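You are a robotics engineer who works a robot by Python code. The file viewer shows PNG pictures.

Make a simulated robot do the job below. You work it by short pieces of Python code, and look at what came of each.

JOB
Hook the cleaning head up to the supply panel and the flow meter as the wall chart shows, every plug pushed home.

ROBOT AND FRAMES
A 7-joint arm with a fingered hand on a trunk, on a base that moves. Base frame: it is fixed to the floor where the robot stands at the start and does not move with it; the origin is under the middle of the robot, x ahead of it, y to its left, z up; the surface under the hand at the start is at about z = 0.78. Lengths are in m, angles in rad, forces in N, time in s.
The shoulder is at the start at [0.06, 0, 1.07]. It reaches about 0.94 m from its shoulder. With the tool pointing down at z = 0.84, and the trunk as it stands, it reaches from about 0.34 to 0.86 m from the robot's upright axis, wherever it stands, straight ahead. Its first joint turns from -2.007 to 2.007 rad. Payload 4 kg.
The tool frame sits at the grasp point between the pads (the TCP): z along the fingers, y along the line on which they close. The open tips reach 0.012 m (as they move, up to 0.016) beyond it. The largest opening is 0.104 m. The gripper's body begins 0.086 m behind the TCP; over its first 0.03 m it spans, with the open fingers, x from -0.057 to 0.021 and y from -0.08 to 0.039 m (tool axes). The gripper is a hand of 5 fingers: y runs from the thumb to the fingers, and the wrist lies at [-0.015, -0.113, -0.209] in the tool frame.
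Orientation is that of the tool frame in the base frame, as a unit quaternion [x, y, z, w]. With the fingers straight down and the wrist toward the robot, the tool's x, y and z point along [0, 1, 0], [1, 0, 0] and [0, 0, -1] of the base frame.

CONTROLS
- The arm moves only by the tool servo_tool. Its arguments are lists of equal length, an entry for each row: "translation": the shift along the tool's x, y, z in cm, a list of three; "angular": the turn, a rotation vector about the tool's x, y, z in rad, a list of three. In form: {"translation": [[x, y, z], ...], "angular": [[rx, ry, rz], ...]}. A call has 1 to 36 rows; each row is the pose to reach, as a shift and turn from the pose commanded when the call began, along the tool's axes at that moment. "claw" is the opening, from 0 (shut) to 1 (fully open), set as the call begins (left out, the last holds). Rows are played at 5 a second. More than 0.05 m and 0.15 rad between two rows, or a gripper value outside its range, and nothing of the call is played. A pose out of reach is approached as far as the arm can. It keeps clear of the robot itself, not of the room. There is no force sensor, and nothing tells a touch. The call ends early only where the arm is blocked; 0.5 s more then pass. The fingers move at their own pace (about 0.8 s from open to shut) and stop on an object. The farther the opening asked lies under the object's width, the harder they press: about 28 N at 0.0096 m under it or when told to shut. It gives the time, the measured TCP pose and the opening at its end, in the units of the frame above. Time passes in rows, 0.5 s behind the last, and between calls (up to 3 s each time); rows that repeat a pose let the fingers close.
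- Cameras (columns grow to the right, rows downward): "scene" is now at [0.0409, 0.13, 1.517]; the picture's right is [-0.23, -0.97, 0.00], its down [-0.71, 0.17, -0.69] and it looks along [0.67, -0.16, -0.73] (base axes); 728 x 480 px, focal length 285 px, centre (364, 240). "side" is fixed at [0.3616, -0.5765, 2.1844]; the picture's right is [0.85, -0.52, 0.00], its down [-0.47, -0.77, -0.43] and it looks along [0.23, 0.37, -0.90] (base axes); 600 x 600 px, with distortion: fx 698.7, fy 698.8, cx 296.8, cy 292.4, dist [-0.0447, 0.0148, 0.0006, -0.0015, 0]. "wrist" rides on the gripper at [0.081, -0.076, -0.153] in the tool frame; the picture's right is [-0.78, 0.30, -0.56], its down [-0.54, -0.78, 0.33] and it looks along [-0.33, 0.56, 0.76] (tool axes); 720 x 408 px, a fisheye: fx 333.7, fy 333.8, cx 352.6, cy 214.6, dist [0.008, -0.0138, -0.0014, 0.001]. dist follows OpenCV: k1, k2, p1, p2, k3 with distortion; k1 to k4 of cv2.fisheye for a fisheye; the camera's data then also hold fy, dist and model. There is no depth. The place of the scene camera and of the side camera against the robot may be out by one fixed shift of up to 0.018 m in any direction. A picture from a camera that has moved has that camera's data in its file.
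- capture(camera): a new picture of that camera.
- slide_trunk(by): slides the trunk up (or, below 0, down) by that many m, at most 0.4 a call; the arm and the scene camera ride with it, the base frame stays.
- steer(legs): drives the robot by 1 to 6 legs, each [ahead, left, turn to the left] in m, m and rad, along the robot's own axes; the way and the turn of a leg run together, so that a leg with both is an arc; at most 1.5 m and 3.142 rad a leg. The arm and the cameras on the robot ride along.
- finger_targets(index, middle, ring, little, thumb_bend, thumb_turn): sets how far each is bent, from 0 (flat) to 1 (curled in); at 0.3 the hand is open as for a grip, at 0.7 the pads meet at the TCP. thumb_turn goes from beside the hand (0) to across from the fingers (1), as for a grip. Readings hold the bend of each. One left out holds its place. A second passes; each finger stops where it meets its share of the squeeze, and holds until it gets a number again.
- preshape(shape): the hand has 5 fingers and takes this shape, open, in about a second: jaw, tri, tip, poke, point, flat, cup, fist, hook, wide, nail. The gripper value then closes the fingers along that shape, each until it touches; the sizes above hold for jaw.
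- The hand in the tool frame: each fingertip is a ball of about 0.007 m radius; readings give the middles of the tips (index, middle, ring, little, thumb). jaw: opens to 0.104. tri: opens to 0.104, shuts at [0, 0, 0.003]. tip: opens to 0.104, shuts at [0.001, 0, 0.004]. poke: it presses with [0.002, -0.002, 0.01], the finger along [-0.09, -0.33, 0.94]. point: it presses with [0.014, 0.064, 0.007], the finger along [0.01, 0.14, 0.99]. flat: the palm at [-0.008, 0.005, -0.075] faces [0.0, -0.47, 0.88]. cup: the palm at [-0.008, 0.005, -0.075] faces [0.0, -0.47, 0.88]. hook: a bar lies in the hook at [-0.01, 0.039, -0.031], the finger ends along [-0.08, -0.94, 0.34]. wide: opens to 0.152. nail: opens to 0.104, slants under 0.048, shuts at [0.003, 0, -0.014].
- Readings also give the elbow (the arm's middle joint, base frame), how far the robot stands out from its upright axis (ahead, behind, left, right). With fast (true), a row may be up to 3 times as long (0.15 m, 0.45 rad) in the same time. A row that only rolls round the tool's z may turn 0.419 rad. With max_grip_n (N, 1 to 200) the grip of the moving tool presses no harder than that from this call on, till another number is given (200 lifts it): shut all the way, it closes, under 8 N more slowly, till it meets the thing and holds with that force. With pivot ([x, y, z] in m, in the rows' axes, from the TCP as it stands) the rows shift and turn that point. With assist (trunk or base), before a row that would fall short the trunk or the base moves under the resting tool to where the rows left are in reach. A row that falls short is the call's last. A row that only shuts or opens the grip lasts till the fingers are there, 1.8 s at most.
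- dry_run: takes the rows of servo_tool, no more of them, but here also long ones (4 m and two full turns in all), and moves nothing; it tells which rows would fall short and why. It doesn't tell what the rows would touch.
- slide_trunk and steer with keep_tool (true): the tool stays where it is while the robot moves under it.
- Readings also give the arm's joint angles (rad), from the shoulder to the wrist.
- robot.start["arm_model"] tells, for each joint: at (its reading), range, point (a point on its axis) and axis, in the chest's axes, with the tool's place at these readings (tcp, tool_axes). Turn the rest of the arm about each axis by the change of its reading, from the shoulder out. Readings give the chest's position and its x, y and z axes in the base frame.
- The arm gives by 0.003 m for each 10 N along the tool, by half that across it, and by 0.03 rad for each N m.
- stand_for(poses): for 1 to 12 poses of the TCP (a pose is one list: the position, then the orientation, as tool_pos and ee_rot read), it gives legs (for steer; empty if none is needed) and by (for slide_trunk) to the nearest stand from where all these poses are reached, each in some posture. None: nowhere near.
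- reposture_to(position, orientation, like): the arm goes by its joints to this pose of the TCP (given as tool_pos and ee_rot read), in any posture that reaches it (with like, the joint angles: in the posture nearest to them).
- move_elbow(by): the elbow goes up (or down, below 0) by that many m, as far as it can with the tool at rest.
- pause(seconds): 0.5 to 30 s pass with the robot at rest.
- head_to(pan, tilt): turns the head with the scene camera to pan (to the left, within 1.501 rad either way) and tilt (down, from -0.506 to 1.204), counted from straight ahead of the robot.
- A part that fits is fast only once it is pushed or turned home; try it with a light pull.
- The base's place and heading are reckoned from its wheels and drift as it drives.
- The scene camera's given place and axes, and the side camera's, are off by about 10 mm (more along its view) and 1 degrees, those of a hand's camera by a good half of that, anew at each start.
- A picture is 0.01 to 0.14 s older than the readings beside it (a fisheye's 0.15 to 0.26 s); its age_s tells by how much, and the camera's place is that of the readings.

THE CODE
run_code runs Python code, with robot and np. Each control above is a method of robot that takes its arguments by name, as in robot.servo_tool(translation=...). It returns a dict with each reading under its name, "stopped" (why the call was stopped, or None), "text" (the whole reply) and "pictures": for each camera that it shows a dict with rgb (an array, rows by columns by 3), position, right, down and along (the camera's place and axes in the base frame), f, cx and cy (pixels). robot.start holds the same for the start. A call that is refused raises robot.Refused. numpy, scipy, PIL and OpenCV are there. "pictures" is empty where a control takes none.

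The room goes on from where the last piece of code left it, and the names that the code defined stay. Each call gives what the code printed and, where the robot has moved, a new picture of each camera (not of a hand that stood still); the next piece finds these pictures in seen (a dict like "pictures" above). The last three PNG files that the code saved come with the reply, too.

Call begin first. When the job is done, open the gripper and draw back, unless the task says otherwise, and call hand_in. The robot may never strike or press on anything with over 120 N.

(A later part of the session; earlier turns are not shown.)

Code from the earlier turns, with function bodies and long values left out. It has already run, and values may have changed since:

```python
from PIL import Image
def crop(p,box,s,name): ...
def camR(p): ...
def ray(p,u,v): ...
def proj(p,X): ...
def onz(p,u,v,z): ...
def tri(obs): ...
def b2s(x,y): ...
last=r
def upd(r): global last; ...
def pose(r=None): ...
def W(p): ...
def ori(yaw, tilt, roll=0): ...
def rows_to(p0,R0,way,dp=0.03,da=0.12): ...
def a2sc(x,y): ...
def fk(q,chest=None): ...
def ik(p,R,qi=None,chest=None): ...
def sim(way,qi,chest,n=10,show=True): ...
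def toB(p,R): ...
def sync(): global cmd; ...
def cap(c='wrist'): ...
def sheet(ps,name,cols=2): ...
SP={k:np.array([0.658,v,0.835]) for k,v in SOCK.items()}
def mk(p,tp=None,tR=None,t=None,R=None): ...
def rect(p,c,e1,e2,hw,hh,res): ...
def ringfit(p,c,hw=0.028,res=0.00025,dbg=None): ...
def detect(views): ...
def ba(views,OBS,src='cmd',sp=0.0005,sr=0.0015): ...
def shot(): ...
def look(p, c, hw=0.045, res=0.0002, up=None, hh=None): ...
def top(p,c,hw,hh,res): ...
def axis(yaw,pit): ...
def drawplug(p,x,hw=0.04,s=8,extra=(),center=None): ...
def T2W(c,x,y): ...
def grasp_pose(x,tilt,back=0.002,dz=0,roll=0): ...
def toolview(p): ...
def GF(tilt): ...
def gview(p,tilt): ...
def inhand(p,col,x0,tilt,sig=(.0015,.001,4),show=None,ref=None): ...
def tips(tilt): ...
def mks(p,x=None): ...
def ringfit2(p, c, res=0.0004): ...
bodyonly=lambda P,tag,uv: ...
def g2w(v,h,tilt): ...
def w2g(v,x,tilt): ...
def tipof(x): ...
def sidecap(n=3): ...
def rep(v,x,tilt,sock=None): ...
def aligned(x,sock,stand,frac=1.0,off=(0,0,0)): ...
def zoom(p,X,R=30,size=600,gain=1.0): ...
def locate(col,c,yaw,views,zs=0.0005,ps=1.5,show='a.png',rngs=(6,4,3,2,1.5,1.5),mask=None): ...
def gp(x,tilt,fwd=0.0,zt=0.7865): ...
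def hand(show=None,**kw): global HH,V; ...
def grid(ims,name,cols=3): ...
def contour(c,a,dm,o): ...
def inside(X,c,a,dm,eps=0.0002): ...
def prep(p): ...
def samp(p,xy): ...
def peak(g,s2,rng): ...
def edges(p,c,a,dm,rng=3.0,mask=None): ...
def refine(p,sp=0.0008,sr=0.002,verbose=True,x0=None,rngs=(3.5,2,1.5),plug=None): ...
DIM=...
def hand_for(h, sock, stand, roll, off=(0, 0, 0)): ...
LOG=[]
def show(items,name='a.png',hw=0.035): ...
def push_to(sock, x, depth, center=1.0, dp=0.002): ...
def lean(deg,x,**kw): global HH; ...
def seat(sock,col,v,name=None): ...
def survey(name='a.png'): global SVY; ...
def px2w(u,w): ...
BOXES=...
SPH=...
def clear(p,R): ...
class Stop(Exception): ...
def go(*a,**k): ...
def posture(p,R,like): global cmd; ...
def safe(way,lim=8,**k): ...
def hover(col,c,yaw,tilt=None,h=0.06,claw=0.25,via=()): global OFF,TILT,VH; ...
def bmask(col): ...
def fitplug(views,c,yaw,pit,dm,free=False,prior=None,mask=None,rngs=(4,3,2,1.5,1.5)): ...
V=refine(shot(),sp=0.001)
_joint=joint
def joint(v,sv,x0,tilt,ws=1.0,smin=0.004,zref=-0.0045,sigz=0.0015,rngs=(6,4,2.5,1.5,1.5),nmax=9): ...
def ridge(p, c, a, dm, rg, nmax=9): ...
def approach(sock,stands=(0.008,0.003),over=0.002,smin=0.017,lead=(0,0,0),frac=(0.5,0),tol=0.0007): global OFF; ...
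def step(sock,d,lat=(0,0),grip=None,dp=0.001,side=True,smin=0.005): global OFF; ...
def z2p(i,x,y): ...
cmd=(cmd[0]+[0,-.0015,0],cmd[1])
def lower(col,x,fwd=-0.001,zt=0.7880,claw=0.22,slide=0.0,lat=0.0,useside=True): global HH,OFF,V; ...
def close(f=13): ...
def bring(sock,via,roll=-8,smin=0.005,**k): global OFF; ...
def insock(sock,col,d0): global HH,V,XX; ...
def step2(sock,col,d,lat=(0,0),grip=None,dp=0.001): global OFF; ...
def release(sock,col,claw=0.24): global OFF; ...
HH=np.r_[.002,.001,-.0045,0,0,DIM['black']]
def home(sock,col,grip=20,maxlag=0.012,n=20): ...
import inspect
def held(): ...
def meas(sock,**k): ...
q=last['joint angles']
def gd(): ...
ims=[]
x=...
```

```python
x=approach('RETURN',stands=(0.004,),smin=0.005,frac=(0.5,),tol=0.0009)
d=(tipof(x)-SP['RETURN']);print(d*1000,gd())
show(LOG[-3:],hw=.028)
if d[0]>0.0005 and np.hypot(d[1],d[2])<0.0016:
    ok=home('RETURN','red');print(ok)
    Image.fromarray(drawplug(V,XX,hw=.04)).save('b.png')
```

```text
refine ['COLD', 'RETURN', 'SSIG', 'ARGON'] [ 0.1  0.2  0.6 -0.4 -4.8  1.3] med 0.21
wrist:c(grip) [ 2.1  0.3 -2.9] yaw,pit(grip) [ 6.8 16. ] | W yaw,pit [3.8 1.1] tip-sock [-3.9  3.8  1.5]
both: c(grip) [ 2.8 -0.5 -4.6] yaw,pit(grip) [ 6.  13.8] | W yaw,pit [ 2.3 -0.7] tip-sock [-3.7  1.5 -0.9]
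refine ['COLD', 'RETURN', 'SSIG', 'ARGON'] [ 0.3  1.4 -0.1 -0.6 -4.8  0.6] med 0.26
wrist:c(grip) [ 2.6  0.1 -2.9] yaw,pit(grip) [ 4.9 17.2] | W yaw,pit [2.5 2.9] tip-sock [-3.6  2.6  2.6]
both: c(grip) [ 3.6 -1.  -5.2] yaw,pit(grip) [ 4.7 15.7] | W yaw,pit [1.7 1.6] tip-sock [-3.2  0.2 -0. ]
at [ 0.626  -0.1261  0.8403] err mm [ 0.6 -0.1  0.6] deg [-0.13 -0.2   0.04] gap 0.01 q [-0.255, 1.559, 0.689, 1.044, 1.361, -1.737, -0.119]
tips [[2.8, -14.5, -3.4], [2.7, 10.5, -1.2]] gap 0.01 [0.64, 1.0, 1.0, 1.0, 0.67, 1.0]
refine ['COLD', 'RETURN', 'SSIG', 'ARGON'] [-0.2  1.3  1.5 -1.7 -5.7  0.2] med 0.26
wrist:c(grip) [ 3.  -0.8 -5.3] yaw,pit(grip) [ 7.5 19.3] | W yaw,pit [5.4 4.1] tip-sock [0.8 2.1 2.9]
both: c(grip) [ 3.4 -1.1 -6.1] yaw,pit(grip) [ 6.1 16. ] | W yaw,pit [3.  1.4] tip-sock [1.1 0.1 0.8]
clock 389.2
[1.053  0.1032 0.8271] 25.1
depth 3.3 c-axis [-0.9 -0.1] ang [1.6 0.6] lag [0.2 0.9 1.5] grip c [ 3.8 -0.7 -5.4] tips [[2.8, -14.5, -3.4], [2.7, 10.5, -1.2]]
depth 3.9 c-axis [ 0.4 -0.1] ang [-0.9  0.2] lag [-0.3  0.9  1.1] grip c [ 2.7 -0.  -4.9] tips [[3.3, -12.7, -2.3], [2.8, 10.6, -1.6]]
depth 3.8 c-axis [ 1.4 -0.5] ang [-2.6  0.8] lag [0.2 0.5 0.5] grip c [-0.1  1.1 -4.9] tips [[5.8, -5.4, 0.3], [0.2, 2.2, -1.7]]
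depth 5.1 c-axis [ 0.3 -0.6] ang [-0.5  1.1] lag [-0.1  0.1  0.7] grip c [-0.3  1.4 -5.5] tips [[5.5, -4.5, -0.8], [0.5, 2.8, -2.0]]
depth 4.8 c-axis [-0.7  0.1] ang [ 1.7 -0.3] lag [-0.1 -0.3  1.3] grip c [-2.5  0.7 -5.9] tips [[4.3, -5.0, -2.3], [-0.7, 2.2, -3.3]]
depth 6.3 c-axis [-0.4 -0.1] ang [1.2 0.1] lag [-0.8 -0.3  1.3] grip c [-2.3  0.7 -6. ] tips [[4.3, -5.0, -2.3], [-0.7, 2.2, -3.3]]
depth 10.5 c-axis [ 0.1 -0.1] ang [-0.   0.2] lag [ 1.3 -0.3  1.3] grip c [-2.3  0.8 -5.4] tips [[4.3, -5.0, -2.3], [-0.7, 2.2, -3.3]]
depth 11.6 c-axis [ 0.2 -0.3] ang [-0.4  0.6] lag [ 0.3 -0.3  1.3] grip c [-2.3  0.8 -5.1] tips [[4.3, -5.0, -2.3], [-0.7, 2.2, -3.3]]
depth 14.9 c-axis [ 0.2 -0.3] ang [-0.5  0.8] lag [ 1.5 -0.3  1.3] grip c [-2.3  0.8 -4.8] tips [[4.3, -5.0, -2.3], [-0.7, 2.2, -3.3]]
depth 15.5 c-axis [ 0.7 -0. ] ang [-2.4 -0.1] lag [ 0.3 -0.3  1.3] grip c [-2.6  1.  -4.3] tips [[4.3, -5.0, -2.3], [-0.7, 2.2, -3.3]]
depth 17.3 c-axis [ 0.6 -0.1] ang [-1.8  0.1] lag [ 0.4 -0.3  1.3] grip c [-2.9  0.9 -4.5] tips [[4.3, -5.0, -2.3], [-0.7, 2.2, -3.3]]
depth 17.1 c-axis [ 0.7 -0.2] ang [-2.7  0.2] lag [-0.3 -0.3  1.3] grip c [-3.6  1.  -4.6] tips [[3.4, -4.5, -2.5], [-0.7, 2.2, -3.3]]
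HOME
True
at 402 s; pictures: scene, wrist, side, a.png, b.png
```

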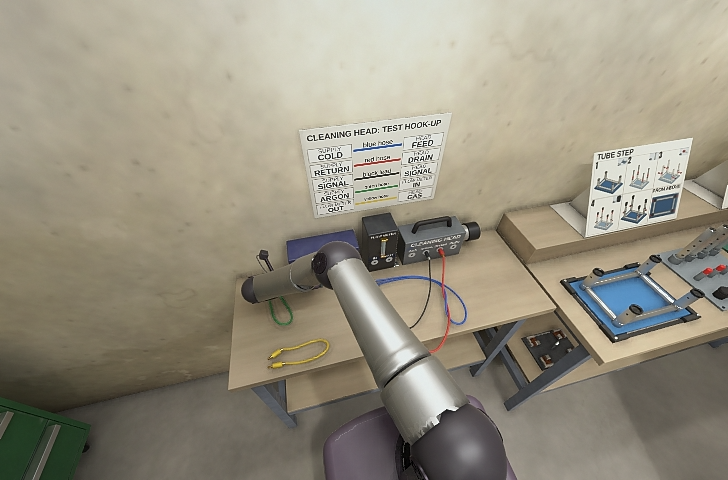

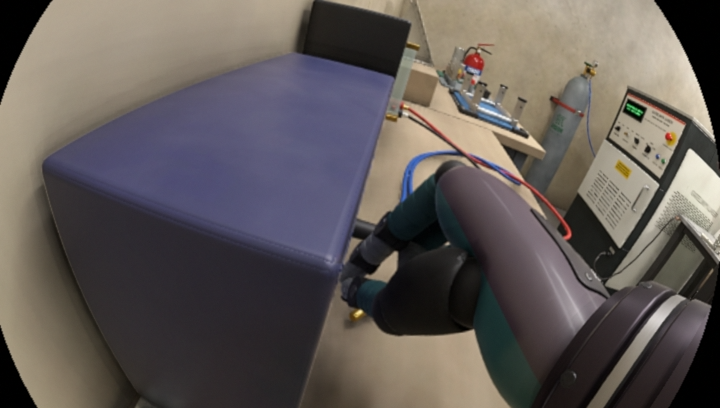

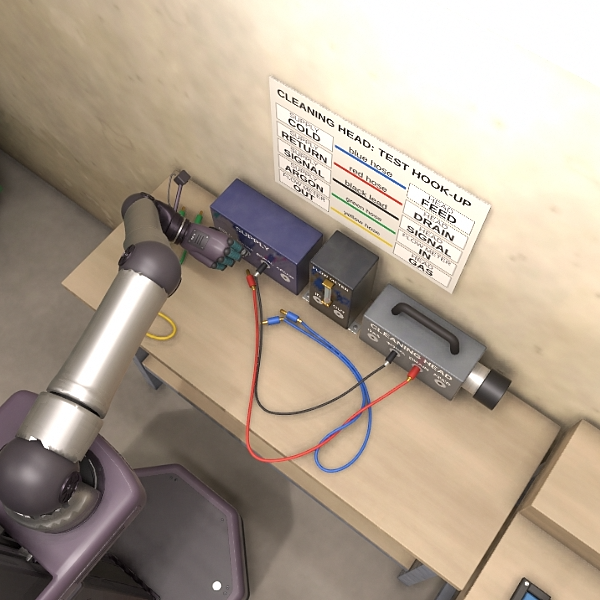

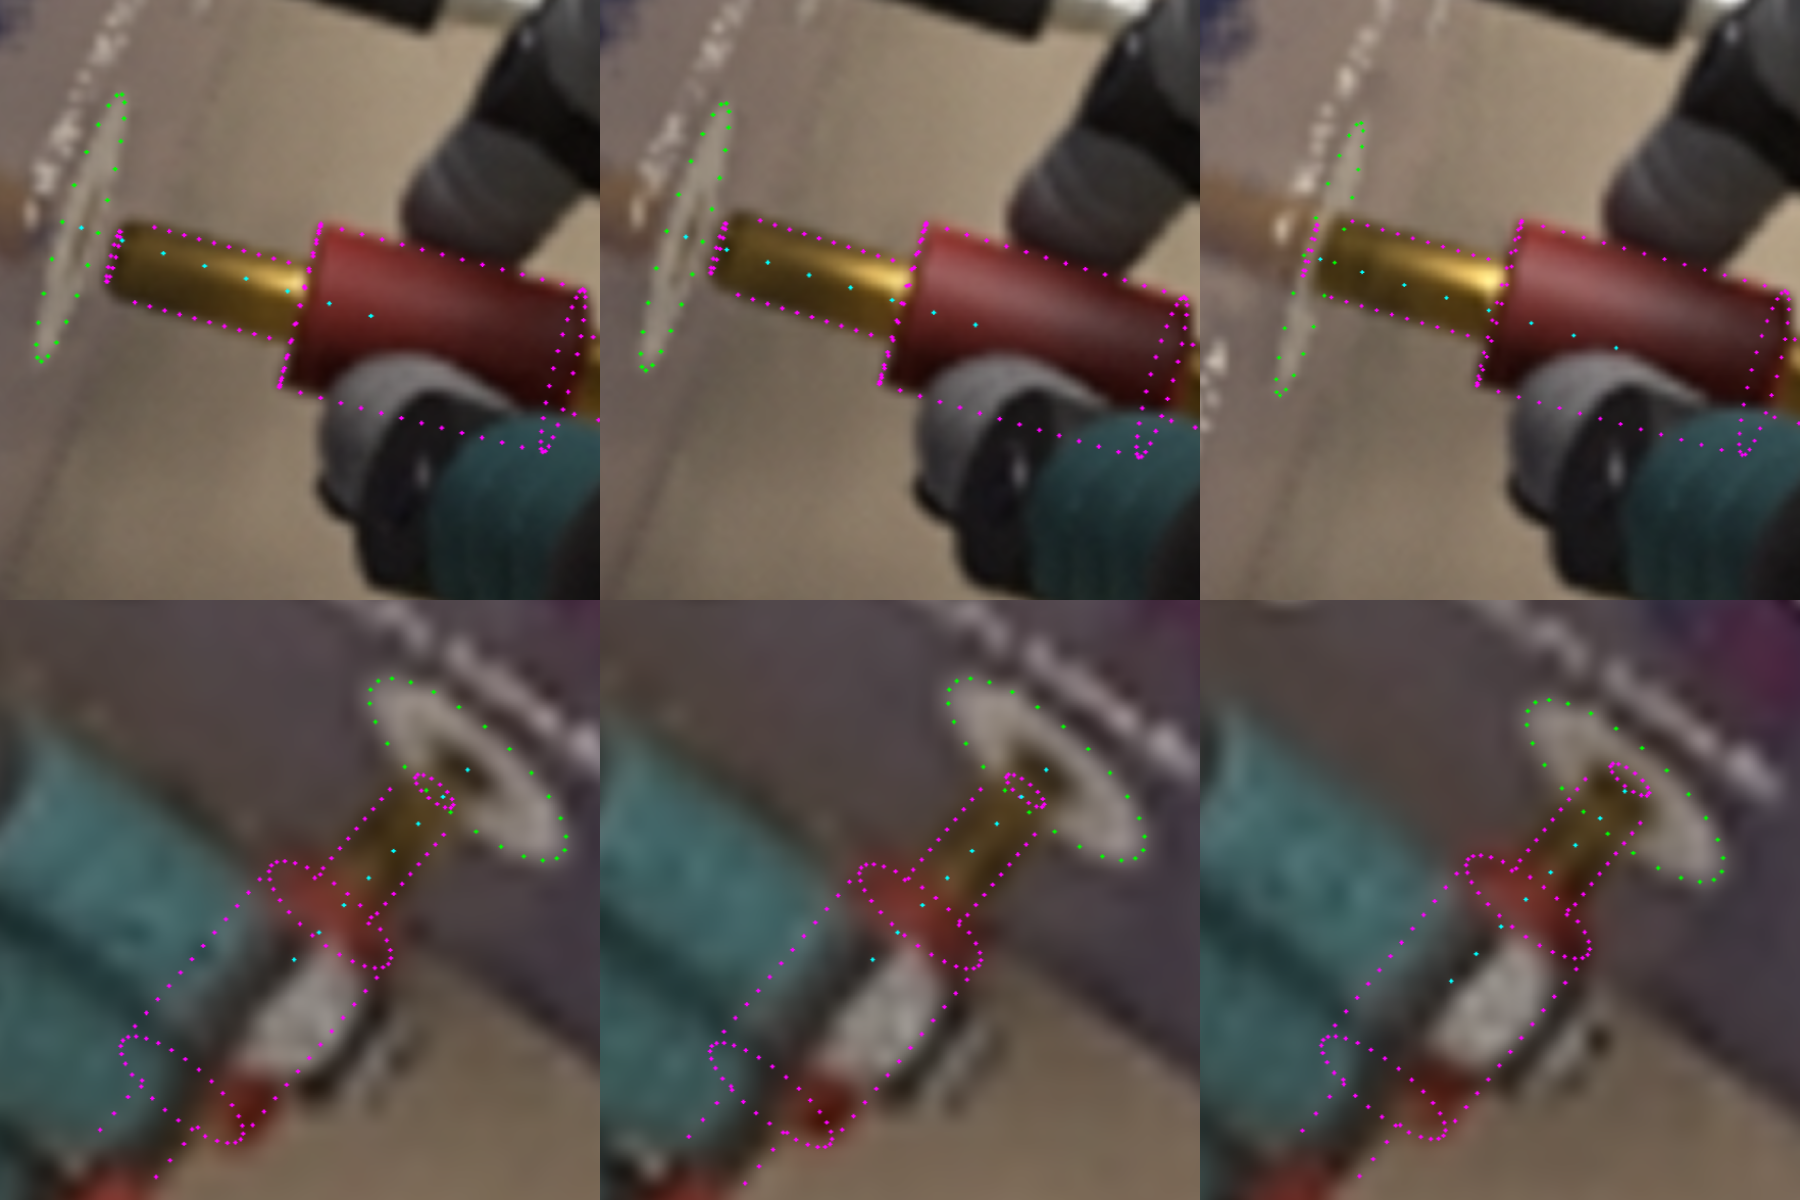

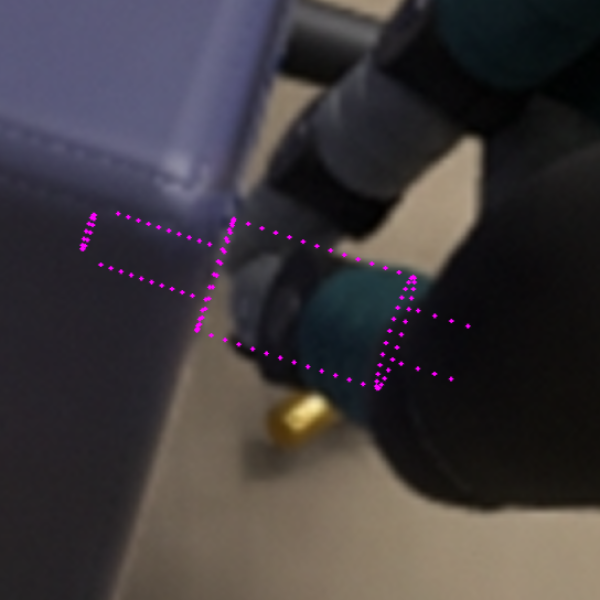

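```python
_step2=step2
def step2(sock,col,d,**k):
    if not held(): raise Stop('plug not in hand')
    x=_step2(sock,col,d,**k)
    if not held(): raise Stop('plug lost')
    return x
go([(cmd[0]+[-.02,0,0],None),(cmd[0]+[-.07,0,.03],None),((.50,-.14,.90),ori(10,40,0))],dp=0.015,hold=1)
L=[l for l in LOG if l[0]=='RETURN' and l[2] is not None and l[4]>380]
print([l[4] for l in L])
Image.fromarray(np.hstack([zoom(l[2],l[3][:3]+[-.04,-.01,0],42,size=600) for l in (L[0],L[1],L[-1])])).save('a.png')
L2=[l for l in LOG if l[0]=='RETURN' and l[2] is None and l[4]>380]
Image.fromarray(np.hstack([drawplug(l[1],l[3],hw=.04) for l in L2[:4]])).save('b.png')
```

```text
at [ 0.5001 -0.1391  0.9003] err mm [0.1 0.9 0.3] deg [-0.1  -0.1   0.15] gap 0.0 q [0.005, 1.185, 0.737, 2.014, 1.133, -1.484, 0.555]
[385.6, 386.6, 386.6, 387.7, 388.2, 389.2]
at 405 s; pictures: scene, wrist, side, a.png
```

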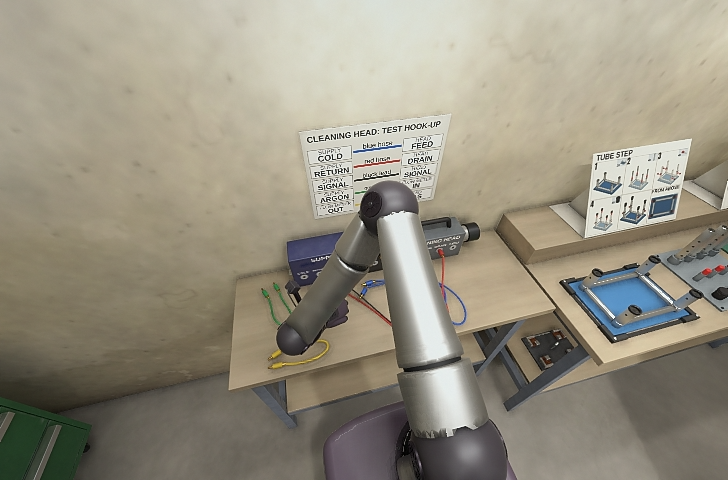

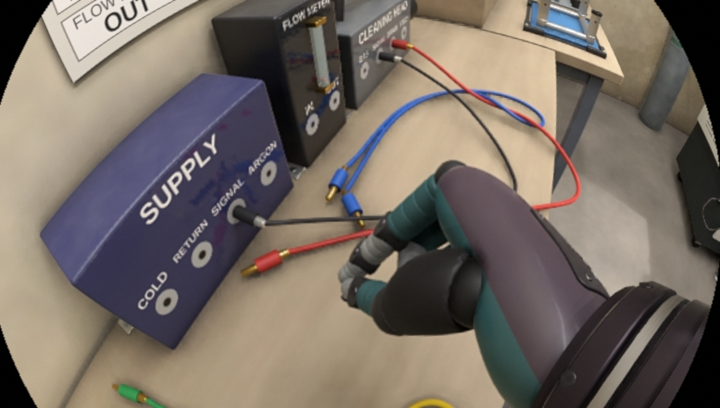

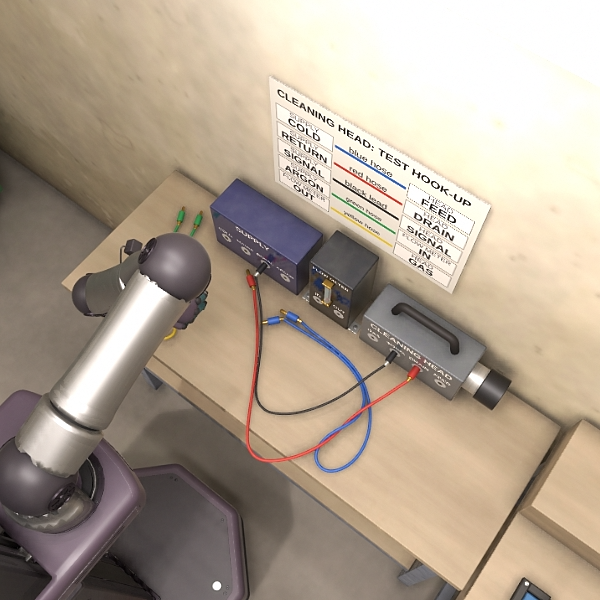

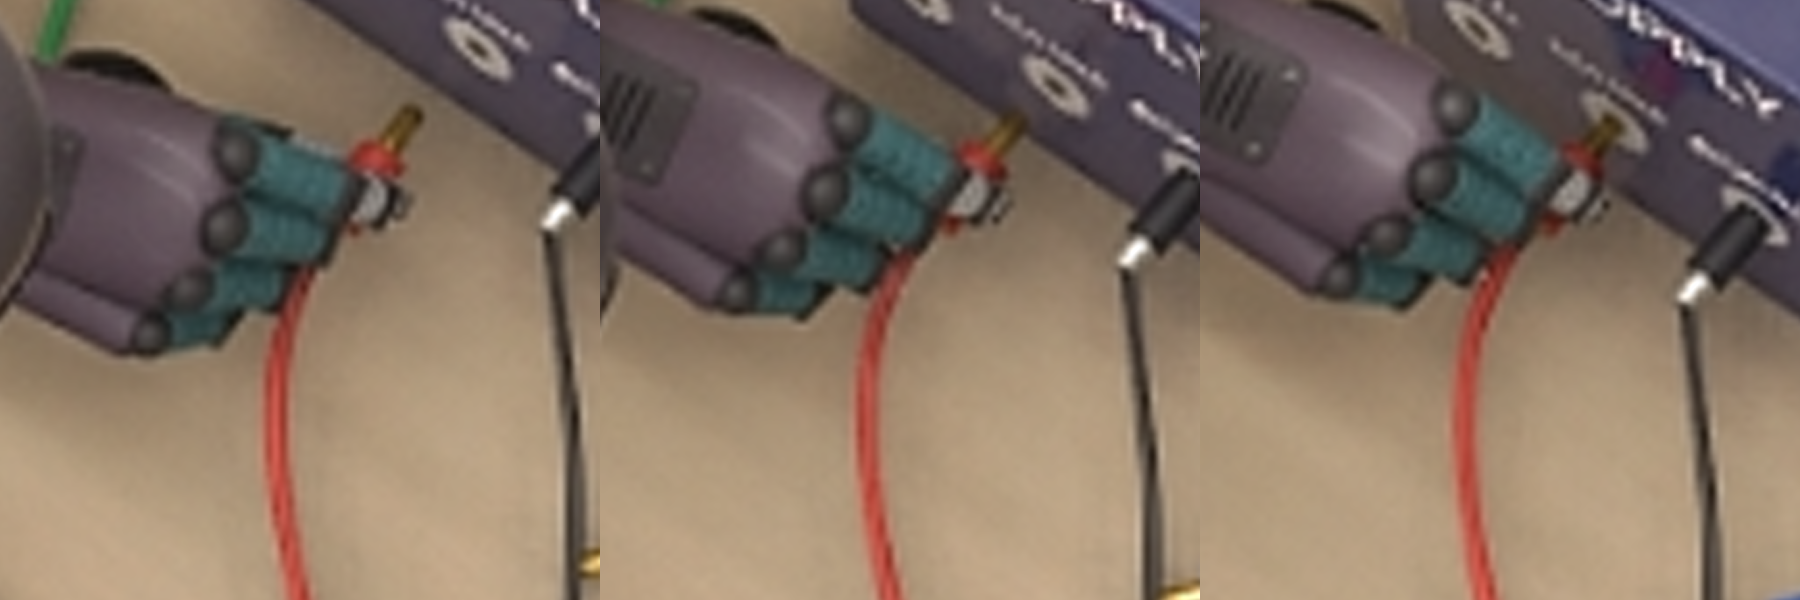

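```python
for l in LOG:
    h=w2g(l[1],l[3],40)
    print(l[0],l[4],'J' if l[2] is not None else 'w',(h[:3]*1000).round(1),h[3:5].round(1),((tipof(l[3])-SP[l[0]])*1000).round(1),l[3][3:5].round(1))
print(DIM)
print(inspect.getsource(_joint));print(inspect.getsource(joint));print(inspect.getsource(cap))
```

```text
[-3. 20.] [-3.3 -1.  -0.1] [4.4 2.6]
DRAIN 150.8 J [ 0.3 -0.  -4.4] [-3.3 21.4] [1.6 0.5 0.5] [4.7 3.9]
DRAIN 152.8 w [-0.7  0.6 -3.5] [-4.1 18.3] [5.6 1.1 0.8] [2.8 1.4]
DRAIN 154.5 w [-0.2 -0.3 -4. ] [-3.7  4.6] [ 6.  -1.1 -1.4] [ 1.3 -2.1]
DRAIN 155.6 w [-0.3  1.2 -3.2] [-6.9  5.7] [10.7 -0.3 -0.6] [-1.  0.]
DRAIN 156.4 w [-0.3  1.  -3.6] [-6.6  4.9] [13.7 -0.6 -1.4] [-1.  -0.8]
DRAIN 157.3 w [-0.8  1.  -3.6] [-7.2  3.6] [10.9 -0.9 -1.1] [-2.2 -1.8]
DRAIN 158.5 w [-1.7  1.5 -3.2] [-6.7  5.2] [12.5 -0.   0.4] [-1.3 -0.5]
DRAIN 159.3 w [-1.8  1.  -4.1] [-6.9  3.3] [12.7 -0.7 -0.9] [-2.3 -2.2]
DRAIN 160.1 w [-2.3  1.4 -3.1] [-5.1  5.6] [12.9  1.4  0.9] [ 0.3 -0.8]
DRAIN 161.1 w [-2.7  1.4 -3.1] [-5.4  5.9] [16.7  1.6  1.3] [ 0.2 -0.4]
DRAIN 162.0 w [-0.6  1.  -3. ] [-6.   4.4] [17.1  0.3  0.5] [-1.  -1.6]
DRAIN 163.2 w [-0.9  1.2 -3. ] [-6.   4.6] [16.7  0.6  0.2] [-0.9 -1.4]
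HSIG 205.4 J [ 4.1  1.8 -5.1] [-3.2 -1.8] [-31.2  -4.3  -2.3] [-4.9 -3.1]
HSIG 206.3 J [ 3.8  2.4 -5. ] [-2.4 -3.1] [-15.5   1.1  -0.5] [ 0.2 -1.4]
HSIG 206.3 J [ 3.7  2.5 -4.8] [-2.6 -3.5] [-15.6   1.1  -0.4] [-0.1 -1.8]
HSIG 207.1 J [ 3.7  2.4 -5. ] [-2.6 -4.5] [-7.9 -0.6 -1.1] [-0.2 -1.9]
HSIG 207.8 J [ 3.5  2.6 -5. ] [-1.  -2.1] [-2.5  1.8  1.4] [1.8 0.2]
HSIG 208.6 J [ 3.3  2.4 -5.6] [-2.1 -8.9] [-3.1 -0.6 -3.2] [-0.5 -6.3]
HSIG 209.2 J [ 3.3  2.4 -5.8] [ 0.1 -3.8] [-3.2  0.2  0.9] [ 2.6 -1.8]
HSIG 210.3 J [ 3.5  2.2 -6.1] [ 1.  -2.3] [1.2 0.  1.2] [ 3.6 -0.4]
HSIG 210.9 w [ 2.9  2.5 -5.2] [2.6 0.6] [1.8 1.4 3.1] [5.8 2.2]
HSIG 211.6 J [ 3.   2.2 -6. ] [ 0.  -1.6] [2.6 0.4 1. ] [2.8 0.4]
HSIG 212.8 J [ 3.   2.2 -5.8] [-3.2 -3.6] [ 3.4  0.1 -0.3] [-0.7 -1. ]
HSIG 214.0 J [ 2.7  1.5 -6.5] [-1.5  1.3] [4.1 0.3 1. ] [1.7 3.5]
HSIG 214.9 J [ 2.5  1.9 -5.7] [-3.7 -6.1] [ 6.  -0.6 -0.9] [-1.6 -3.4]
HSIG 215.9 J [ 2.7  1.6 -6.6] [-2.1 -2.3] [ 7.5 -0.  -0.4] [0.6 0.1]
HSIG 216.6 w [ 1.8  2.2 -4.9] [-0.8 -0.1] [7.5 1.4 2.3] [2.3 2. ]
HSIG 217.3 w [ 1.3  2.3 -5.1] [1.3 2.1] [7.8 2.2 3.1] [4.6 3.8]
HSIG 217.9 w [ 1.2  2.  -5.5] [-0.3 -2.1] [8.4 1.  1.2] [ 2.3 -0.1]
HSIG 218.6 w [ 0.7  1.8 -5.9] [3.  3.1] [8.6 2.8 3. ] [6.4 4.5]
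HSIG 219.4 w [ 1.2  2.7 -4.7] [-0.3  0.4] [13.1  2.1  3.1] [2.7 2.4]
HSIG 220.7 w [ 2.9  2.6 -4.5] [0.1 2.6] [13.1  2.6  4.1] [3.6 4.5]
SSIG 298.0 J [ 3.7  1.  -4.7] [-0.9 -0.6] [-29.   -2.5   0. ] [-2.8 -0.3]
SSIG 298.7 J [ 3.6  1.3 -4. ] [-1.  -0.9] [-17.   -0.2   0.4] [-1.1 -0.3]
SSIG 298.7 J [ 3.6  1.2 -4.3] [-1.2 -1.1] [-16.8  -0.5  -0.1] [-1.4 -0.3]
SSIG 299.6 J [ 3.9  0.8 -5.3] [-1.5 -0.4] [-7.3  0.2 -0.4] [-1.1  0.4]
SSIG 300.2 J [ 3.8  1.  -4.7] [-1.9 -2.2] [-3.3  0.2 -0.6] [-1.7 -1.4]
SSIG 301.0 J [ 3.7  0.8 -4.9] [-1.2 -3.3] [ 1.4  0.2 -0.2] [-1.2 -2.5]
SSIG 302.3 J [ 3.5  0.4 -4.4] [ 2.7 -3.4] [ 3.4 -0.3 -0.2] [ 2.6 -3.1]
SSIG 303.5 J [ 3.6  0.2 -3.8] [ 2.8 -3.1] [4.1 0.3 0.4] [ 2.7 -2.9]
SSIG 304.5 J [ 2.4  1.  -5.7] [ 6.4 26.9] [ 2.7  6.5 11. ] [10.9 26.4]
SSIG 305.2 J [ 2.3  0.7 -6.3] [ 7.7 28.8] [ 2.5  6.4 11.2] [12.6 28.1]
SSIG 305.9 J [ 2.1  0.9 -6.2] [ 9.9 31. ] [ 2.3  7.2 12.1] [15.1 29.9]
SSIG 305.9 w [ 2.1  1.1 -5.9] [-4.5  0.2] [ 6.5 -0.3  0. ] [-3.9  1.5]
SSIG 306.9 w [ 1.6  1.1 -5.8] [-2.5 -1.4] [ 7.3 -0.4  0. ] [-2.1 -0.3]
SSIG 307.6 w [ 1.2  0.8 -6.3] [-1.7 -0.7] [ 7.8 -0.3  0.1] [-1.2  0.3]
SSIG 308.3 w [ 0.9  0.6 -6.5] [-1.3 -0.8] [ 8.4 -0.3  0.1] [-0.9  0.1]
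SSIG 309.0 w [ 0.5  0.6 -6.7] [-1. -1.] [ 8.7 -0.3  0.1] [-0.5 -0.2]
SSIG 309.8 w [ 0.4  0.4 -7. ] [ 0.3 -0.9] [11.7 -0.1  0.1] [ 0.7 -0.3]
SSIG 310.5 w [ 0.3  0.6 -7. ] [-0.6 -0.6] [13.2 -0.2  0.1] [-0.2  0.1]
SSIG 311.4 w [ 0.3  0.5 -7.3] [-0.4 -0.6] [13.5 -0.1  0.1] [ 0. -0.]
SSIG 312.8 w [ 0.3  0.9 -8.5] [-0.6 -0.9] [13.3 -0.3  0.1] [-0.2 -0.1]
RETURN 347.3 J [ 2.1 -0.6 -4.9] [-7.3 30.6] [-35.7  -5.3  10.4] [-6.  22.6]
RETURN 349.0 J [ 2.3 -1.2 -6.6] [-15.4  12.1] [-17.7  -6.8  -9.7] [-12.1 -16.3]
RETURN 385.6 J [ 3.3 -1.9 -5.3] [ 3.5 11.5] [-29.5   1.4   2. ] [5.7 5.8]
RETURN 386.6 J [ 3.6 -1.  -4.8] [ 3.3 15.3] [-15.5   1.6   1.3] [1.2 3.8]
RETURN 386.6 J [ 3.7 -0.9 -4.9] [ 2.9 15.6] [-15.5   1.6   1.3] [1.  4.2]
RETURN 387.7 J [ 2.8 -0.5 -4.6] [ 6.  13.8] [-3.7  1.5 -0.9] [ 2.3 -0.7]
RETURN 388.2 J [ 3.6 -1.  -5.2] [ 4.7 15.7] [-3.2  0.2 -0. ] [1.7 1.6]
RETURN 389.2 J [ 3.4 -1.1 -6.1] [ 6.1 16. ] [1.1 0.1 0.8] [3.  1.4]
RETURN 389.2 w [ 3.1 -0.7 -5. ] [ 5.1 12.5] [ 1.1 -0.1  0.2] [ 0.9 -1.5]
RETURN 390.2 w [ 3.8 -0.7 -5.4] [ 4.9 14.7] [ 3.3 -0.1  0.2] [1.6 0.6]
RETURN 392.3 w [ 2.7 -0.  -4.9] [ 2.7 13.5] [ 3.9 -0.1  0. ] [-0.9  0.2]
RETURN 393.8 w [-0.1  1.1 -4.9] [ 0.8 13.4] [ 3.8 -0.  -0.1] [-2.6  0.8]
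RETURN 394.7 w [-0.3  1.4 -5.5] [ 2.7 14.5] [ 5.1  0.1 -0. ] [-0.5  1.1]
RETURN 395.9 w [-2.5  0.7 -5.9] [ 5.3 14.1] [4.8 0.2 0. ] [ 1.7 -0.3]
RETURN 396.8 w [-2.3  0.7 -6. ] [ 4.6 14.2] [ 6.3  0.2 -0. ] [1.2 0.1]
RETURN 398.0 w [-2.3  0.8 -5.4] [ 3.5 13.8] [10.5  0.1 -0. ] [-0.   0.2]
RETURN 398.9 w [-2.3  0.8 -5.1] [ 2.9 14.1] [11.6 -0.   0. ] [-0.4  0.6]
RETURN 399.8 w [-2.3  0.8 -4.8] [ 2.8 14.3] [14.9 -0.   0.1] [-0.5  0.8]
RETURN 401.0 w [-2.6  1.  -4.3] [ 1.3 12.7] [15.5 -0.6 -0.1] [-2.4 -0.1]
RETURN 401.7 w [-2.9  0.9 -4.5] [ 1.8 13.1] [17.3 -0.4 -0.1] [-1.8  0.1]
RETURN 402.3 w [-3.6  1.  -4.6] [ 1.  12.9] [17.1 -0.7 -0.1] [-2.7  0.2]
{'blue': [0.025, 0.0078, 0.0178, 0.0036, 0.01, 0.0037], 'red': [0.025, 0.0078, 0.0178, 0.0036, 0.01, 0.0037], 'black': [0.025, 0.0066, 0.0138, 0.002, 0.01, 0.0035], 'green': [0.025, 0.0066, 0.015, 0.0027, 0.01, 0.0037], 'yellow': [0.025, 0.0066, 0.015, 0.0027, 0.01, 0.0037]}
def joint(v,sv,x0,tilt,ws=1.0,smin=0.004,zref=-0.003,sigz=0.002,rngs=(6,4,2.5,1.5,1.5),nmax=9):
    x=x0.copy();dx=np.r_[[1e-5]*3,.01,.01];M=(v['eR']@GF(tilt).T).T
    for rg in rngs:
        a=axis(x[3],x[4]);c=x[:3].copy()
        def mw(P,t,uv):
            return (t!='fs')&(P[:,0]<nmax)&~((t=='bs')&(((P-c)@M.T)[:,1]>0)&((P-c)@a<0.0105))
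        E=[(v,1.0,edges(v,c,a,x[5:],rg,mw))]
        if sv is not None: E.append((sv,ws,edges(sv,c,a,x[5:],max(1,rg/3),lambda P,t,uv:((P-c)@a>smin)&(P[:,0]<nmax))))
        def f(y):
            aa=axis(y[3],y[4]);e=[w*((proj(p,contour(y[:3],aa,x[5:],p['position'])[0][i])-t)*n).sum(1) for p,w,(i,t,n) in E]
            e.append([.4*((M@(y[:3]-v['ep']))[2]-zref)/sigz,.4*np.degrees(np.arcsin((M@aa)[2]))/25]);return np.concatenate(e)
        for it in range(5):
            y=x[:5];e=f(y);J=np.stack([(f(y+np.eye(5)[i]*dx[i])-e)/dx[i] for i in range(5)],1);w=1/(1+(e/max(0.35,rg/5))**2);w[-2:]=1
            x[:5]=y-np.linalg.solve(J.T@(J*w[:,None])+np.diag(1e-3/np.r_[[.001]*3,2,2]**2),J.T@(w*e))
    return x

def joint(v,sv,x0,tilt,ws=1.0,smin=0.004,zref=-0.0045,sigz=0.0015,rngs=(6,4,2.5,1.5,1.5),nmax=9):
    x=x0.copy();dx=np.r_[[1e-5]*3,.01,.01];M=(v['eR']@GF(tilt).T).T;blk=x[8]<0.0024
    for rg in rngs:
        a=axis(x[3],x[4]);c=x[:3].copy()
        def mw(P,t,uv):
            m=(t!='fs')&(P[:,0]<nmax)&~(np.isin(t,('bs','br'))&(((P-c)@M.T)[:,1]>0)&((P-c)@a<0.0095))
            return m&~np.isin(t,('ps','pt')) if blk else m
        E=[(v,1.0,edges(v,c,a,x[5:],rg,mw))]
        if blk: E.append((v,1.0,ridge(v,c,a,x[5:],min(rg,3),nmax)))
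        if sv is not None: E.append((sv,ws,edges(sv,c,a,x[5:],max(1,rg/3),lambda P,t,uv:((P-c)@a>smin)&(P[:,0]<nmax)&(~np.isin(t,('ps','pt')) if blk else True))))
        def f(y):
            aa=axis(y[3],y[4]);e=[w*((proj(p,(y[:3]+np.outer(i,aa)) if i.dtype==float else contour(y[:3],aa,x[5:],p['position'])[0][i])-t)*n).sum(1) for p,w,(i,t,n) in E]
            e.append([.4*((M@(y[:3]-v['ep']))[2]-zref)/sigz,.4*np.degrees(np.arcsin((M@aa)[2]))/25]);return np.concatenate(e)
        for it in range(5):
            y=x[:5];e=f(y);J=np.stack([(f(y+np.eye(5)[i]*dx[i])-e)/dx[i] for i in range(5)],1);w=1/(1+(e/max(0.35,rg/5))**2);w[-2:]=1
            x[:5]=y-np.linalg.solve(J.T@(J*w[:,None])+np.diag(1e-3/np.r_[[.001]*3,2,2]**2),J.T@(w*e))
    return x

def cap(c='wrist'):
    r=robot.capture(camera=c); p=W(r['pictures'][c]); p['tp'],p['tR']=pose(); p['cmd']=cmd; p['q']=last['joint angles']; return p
at 405 s; pictures: none, as the robot has not moved
```

```python
L2=[l for l in LOG if l[0]=='RETURN' and l[2] is None and l[4]>380]
ims=[zoom(l[1],l[1]['ep']+[.008,0,-.004],62,size=700,gain=1.3) for l in L2[:4]]
Image.fromarray(np.vstack([np.hstack(ims[:2]),np.hstack(ims[2:])])).save('b.png')
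for l in L2[:5]: print(l[4],l[1]['cmd'][0],l[1]['tp'],l[1]['ep'],l[1]['q'])
for l in LOG[:14]:
    h=w2g(l[1],l[3],40)
    print(l[0],l[4],'J' if l[2] is not None else 'w',(h[:3]*1000).round(1),h[3:5].round(1),((tipof(l[3])-SP[l[0]])*1000).round(1),l[3][3:5].round(1))
```

```text
389.2 [ 0.6254 -0.126   0.8397] [ 0.626  -0.1261  0.8403] [ 0.6252 -0.1247  0.8413] [-0.255, 1.559, 0.689, 1.044, 1.361, -1.737, -0.119]
390.2 [ 0.6266 -0.1257  0.8392] [ 0.6264 -0.1255  0.8376] [ 0.6267 -0.1247  0.8407] [-0.257, 1.56, 0.688, 1.037, 1.361, -1.733, -0.122]
392.3 [ 0.6286 -0.1252  0.8392] [ 0.6283 -0.1243  0.84  ] [ 0.6283 -0.1244  0.8403] [-0.26, 1.562, 0.688, 1.026, 1.361, -1.733, -0.131]
393.8 [ 0.6306 -0.1254  0.8392] [ 0.6301 -0.1253  0.8393] [ 0.6308 -0.1249  0.8398] [-0.26, 1.566, 0.688, 1.018, 1.36, -1.731, -0.134]
394.7 [ 0.6326 -0.1261  0.8395] [ 0.6332 -0.1266  0.8393] [ 0.6325 -0.126   0.8402] [-0.258, 1.566, 0.686, 1.012, 1.36, -1.728, -0.14]
DRAIN 143.0 J [ 0.8  1.1 -3.1] [-6.3 14.9] [-28.8  -2.    1.6] [-4.9  4. ]
DRAIN 144.5 J [ 1.   0.9 -3.5] [-6.2 17.1] [-14.8   0.2   1.1] [0.6 2. ]
DRAIN 144.5 J [ 0.9  1.  -3.2] [-6.3 16.6] [-14.8   0.2   1.3] [0.3 1.6]
DRAIN 146.4 J [ 0.6  0.9 -3.1] [-5.  17.9] [-10.9   0.   -0.5] [1.8 1.3]
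DRAIN 148.5 J [-0.3  0.7 -3.1] [-2.2 20. ] [-5.5  1.7  0.8] [5.1 2.3]
DRAIN 149.4 J [ 0.3  0.1 -3.8] [-3. 20.] [-3.3 -1.  -0.1] [4.4 2.6]
DRAIN 150.8 J [ 0.3 -0.  -4.4] [-3.3 21.4] [1.6 0.5 0.5] [4.7 3.9]
DRAIN 152.8 w [-0.7  0.6 -3.5] [-4.1 18.3] [5.6 1.1 0.8] [2.8 1.4]
DRAIN 154.5 w [-0.2 -0.3 -4. ] [-3.7  4.6] [ 6.  -1.1 -1.4] [ 1.3 -2.1]
DRAIN 155.6 w [-0.3  1.2 -3.2] [-6.9  5.7] [10.7 -0.3 -0.6] [-1.  0.]
DRAIN 156.4 w [-0.3  1.  -3.6] [-6.6  4.9] [13.7 -0.6 -1.4] [-1.  -0.8]
DRAIN 157.3 w [-0.8  1.  -3.6] [-7.2  3.6] [10.9 -0.9 -1.1] [-2.2 -1.8]
DRAIN 158.5 w [-1.7  1.5 -3.2] [-6.7  5.2] [12.5 -0.   0.4] [-1.3 -0.5]
DRAIN 159.3 w [-1.8  1.  -4.1] [-6.9  3.3] [12.7 -0.7 -0.9] [-2.3 -2.2]
at 405 s; pictures: b.png
```

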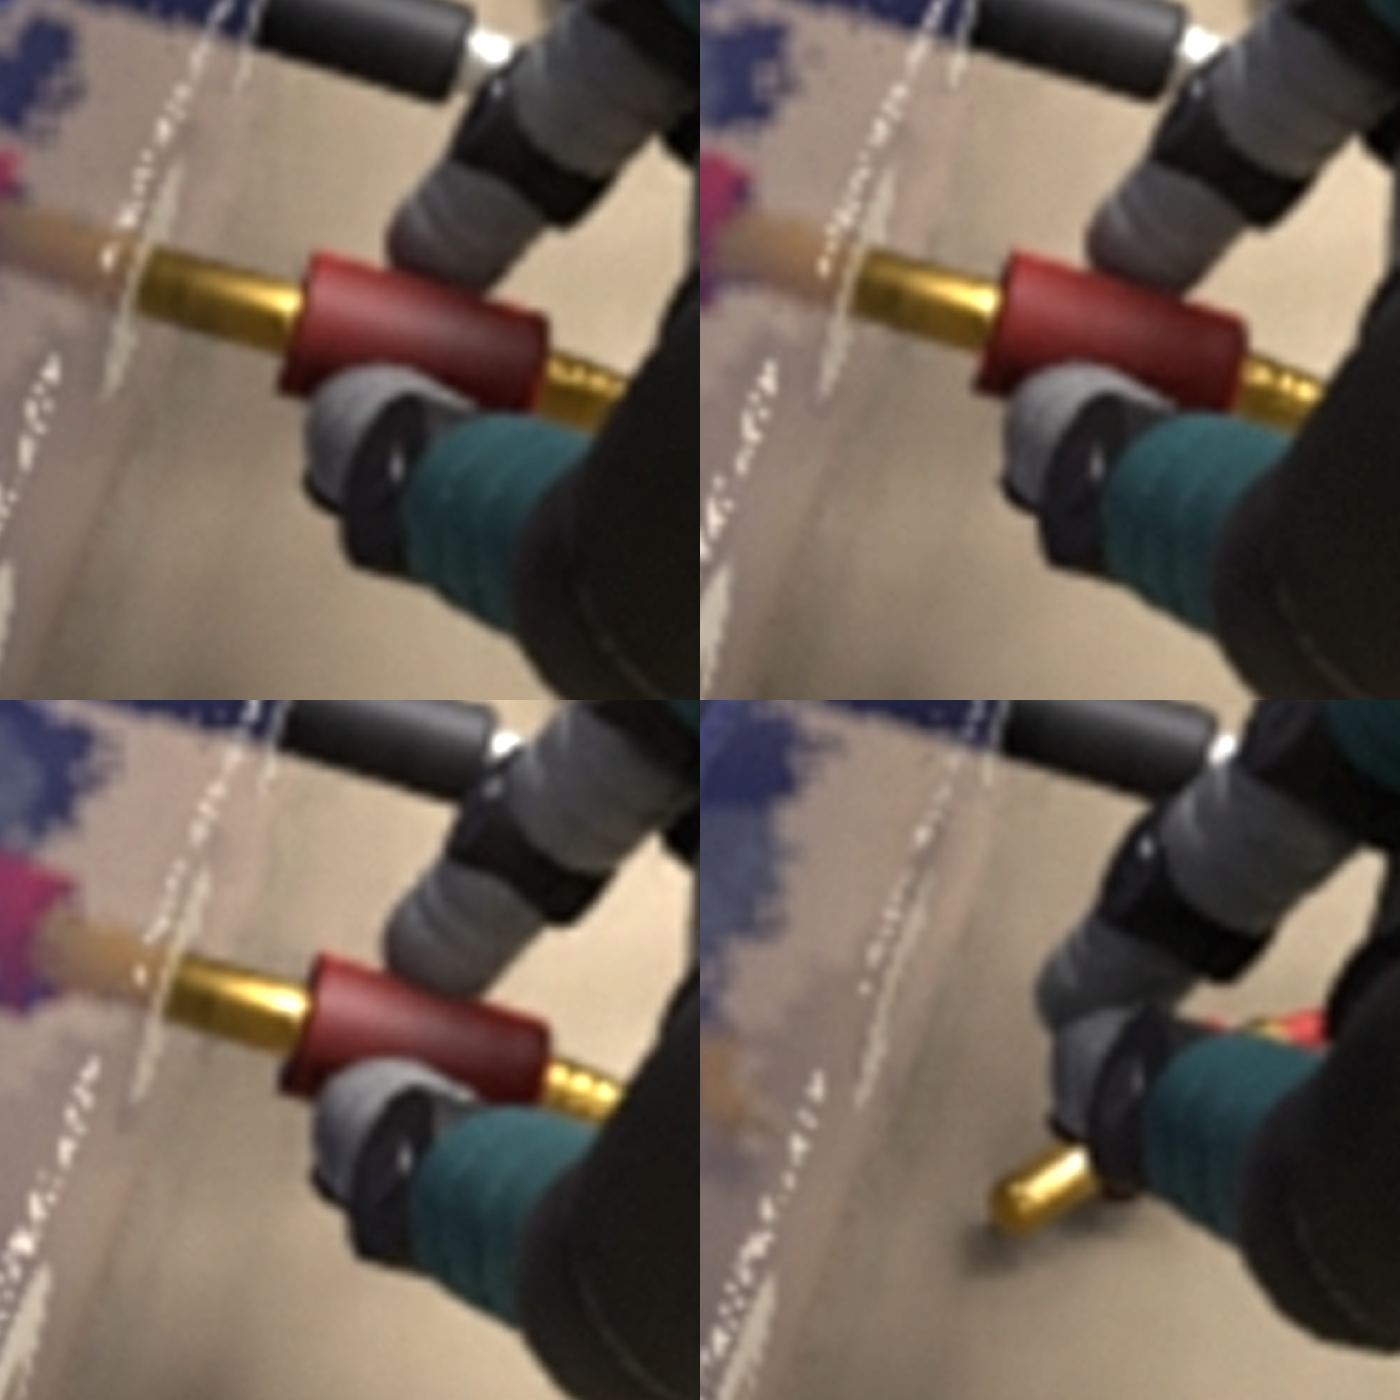

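```python
go((cmd[0],None),claw=0.25,max_grip_n=200,hold=2,quiet=True)
survey('a.png')
VH=refine(shot(),sp=0.0015)
x=locate('red',(.607,-.157),55,[VH,SVY],zs=.001,ps=6,rngs=(7,5,3,2,1.5,1.5),mask=lambda P,t,uv:t!='fs')
Image.fromarray(np.hstack([drawplug(VH,x,hw=.08),drawplug(SVY,x,hw=.08)])).save('b.png')
print(SPH,BOXES)
```

```text
refine ['COLD', 'RETURN', 'SSIG', 'ARGON', 'IN', 'OUT'] [-0.6  0.4 -0.1 -0.6 -3.4  1.3] med 0.13
plug [ 0.6117 -0.1545  0.7877 39.0445  0.5795] res 0.54 45
[(array([ 0.0877, -0.0835, -0.1683]), 0.026), ((0.0, -0.04, -0.05), 0.018), ((0, -0.04, -0.1), 0.024), ((0, 0.03, -0.06), 0.016), ((-0.015, 0, -0.1), 0.038), ((-0.015, -0.113, -0.209), 0.048), ((0, 0.028, -0.028), 0.011), ((0, -0.021, -0.017), 0.011)] [((0.656, -0.27, 0.78), (0.752, -0.036, 0.927)), ((0.655, -0.403, 0.78), (0.752, -0.299, 0.977)), ((0.654, -0.668, 0.78), (0.752, -0.433, 0.908)), ((0.69, -0.625, 0.9), (0.712, -0.475, 0.958)), ((0.64, -0.363, 0.87), (0.656, -0.341, 0.955)), ((0.752, -1.2, 0.7), (0.9, 0.5, 2.0))]
at 407 s; pictures: scene, wrist, side, a.png, b.png
```

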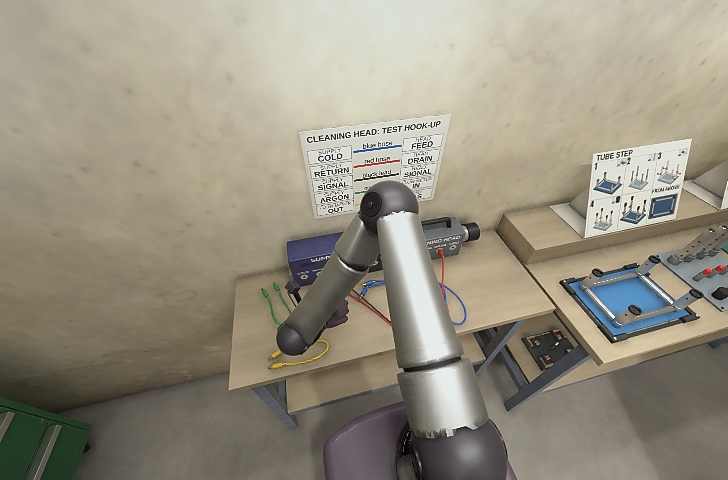

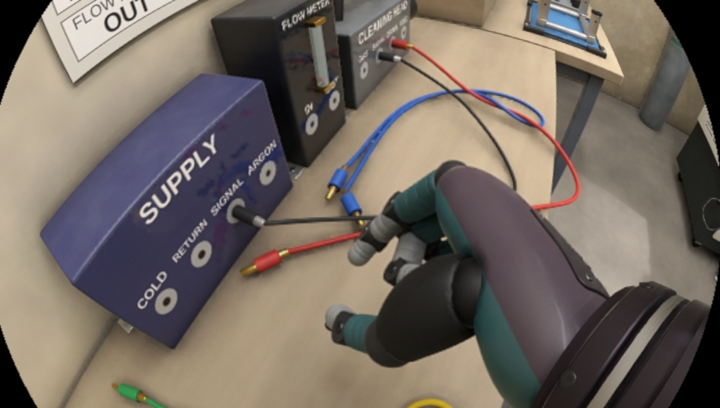

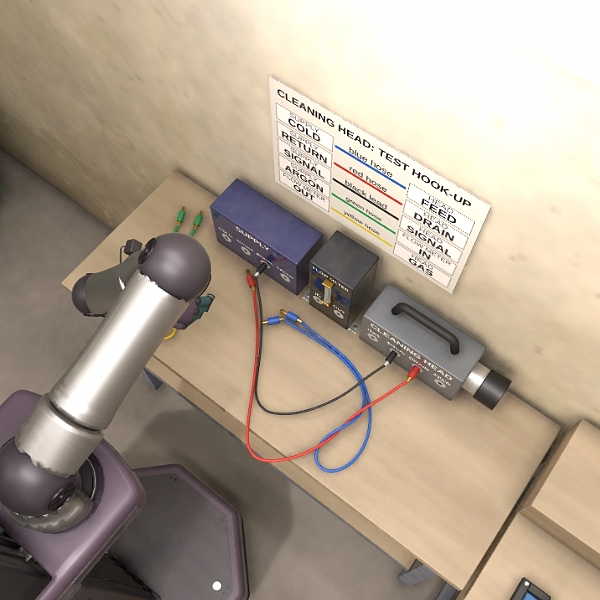

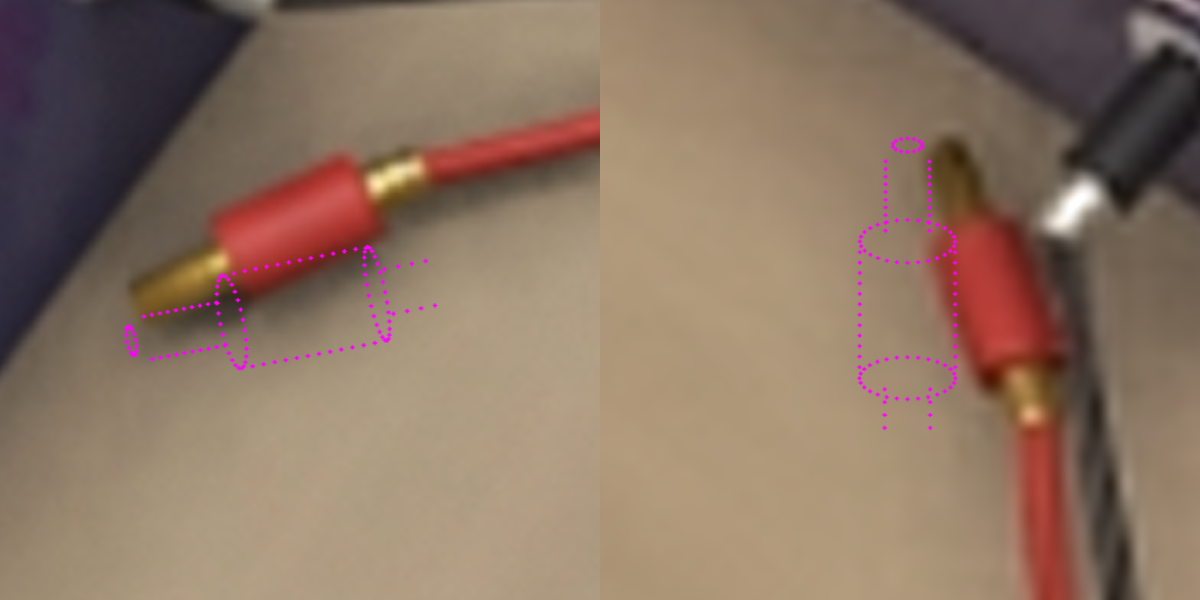

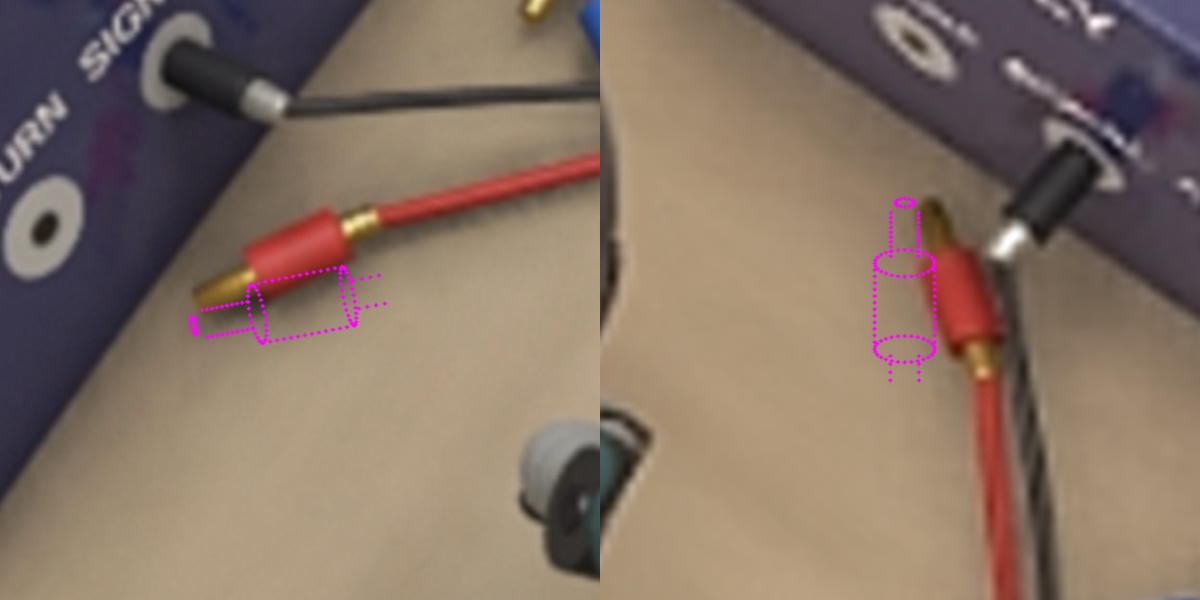

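```python
x=locate('red',(.621,-.166),55,[VH,SVY],zs=.001,ps=6,rngs=(7,5,3,2,1.5,1.5),mask=lambda P,t,uv:t!='fs')
survey('c.png')
Image.fromarray(np.hstack([top(SVY,(.53,-.25,.784),.15,.15,.0004),top(VH,(.53,-.25,.784),.15,.15,.0004)])).save('b.png')
```

```text
plug [ 0.6206 -0.1663  0.7892 55.6535 -1.5029] res 0.14 126
at 407 s; pictures: a.png, c.png, b.png
```

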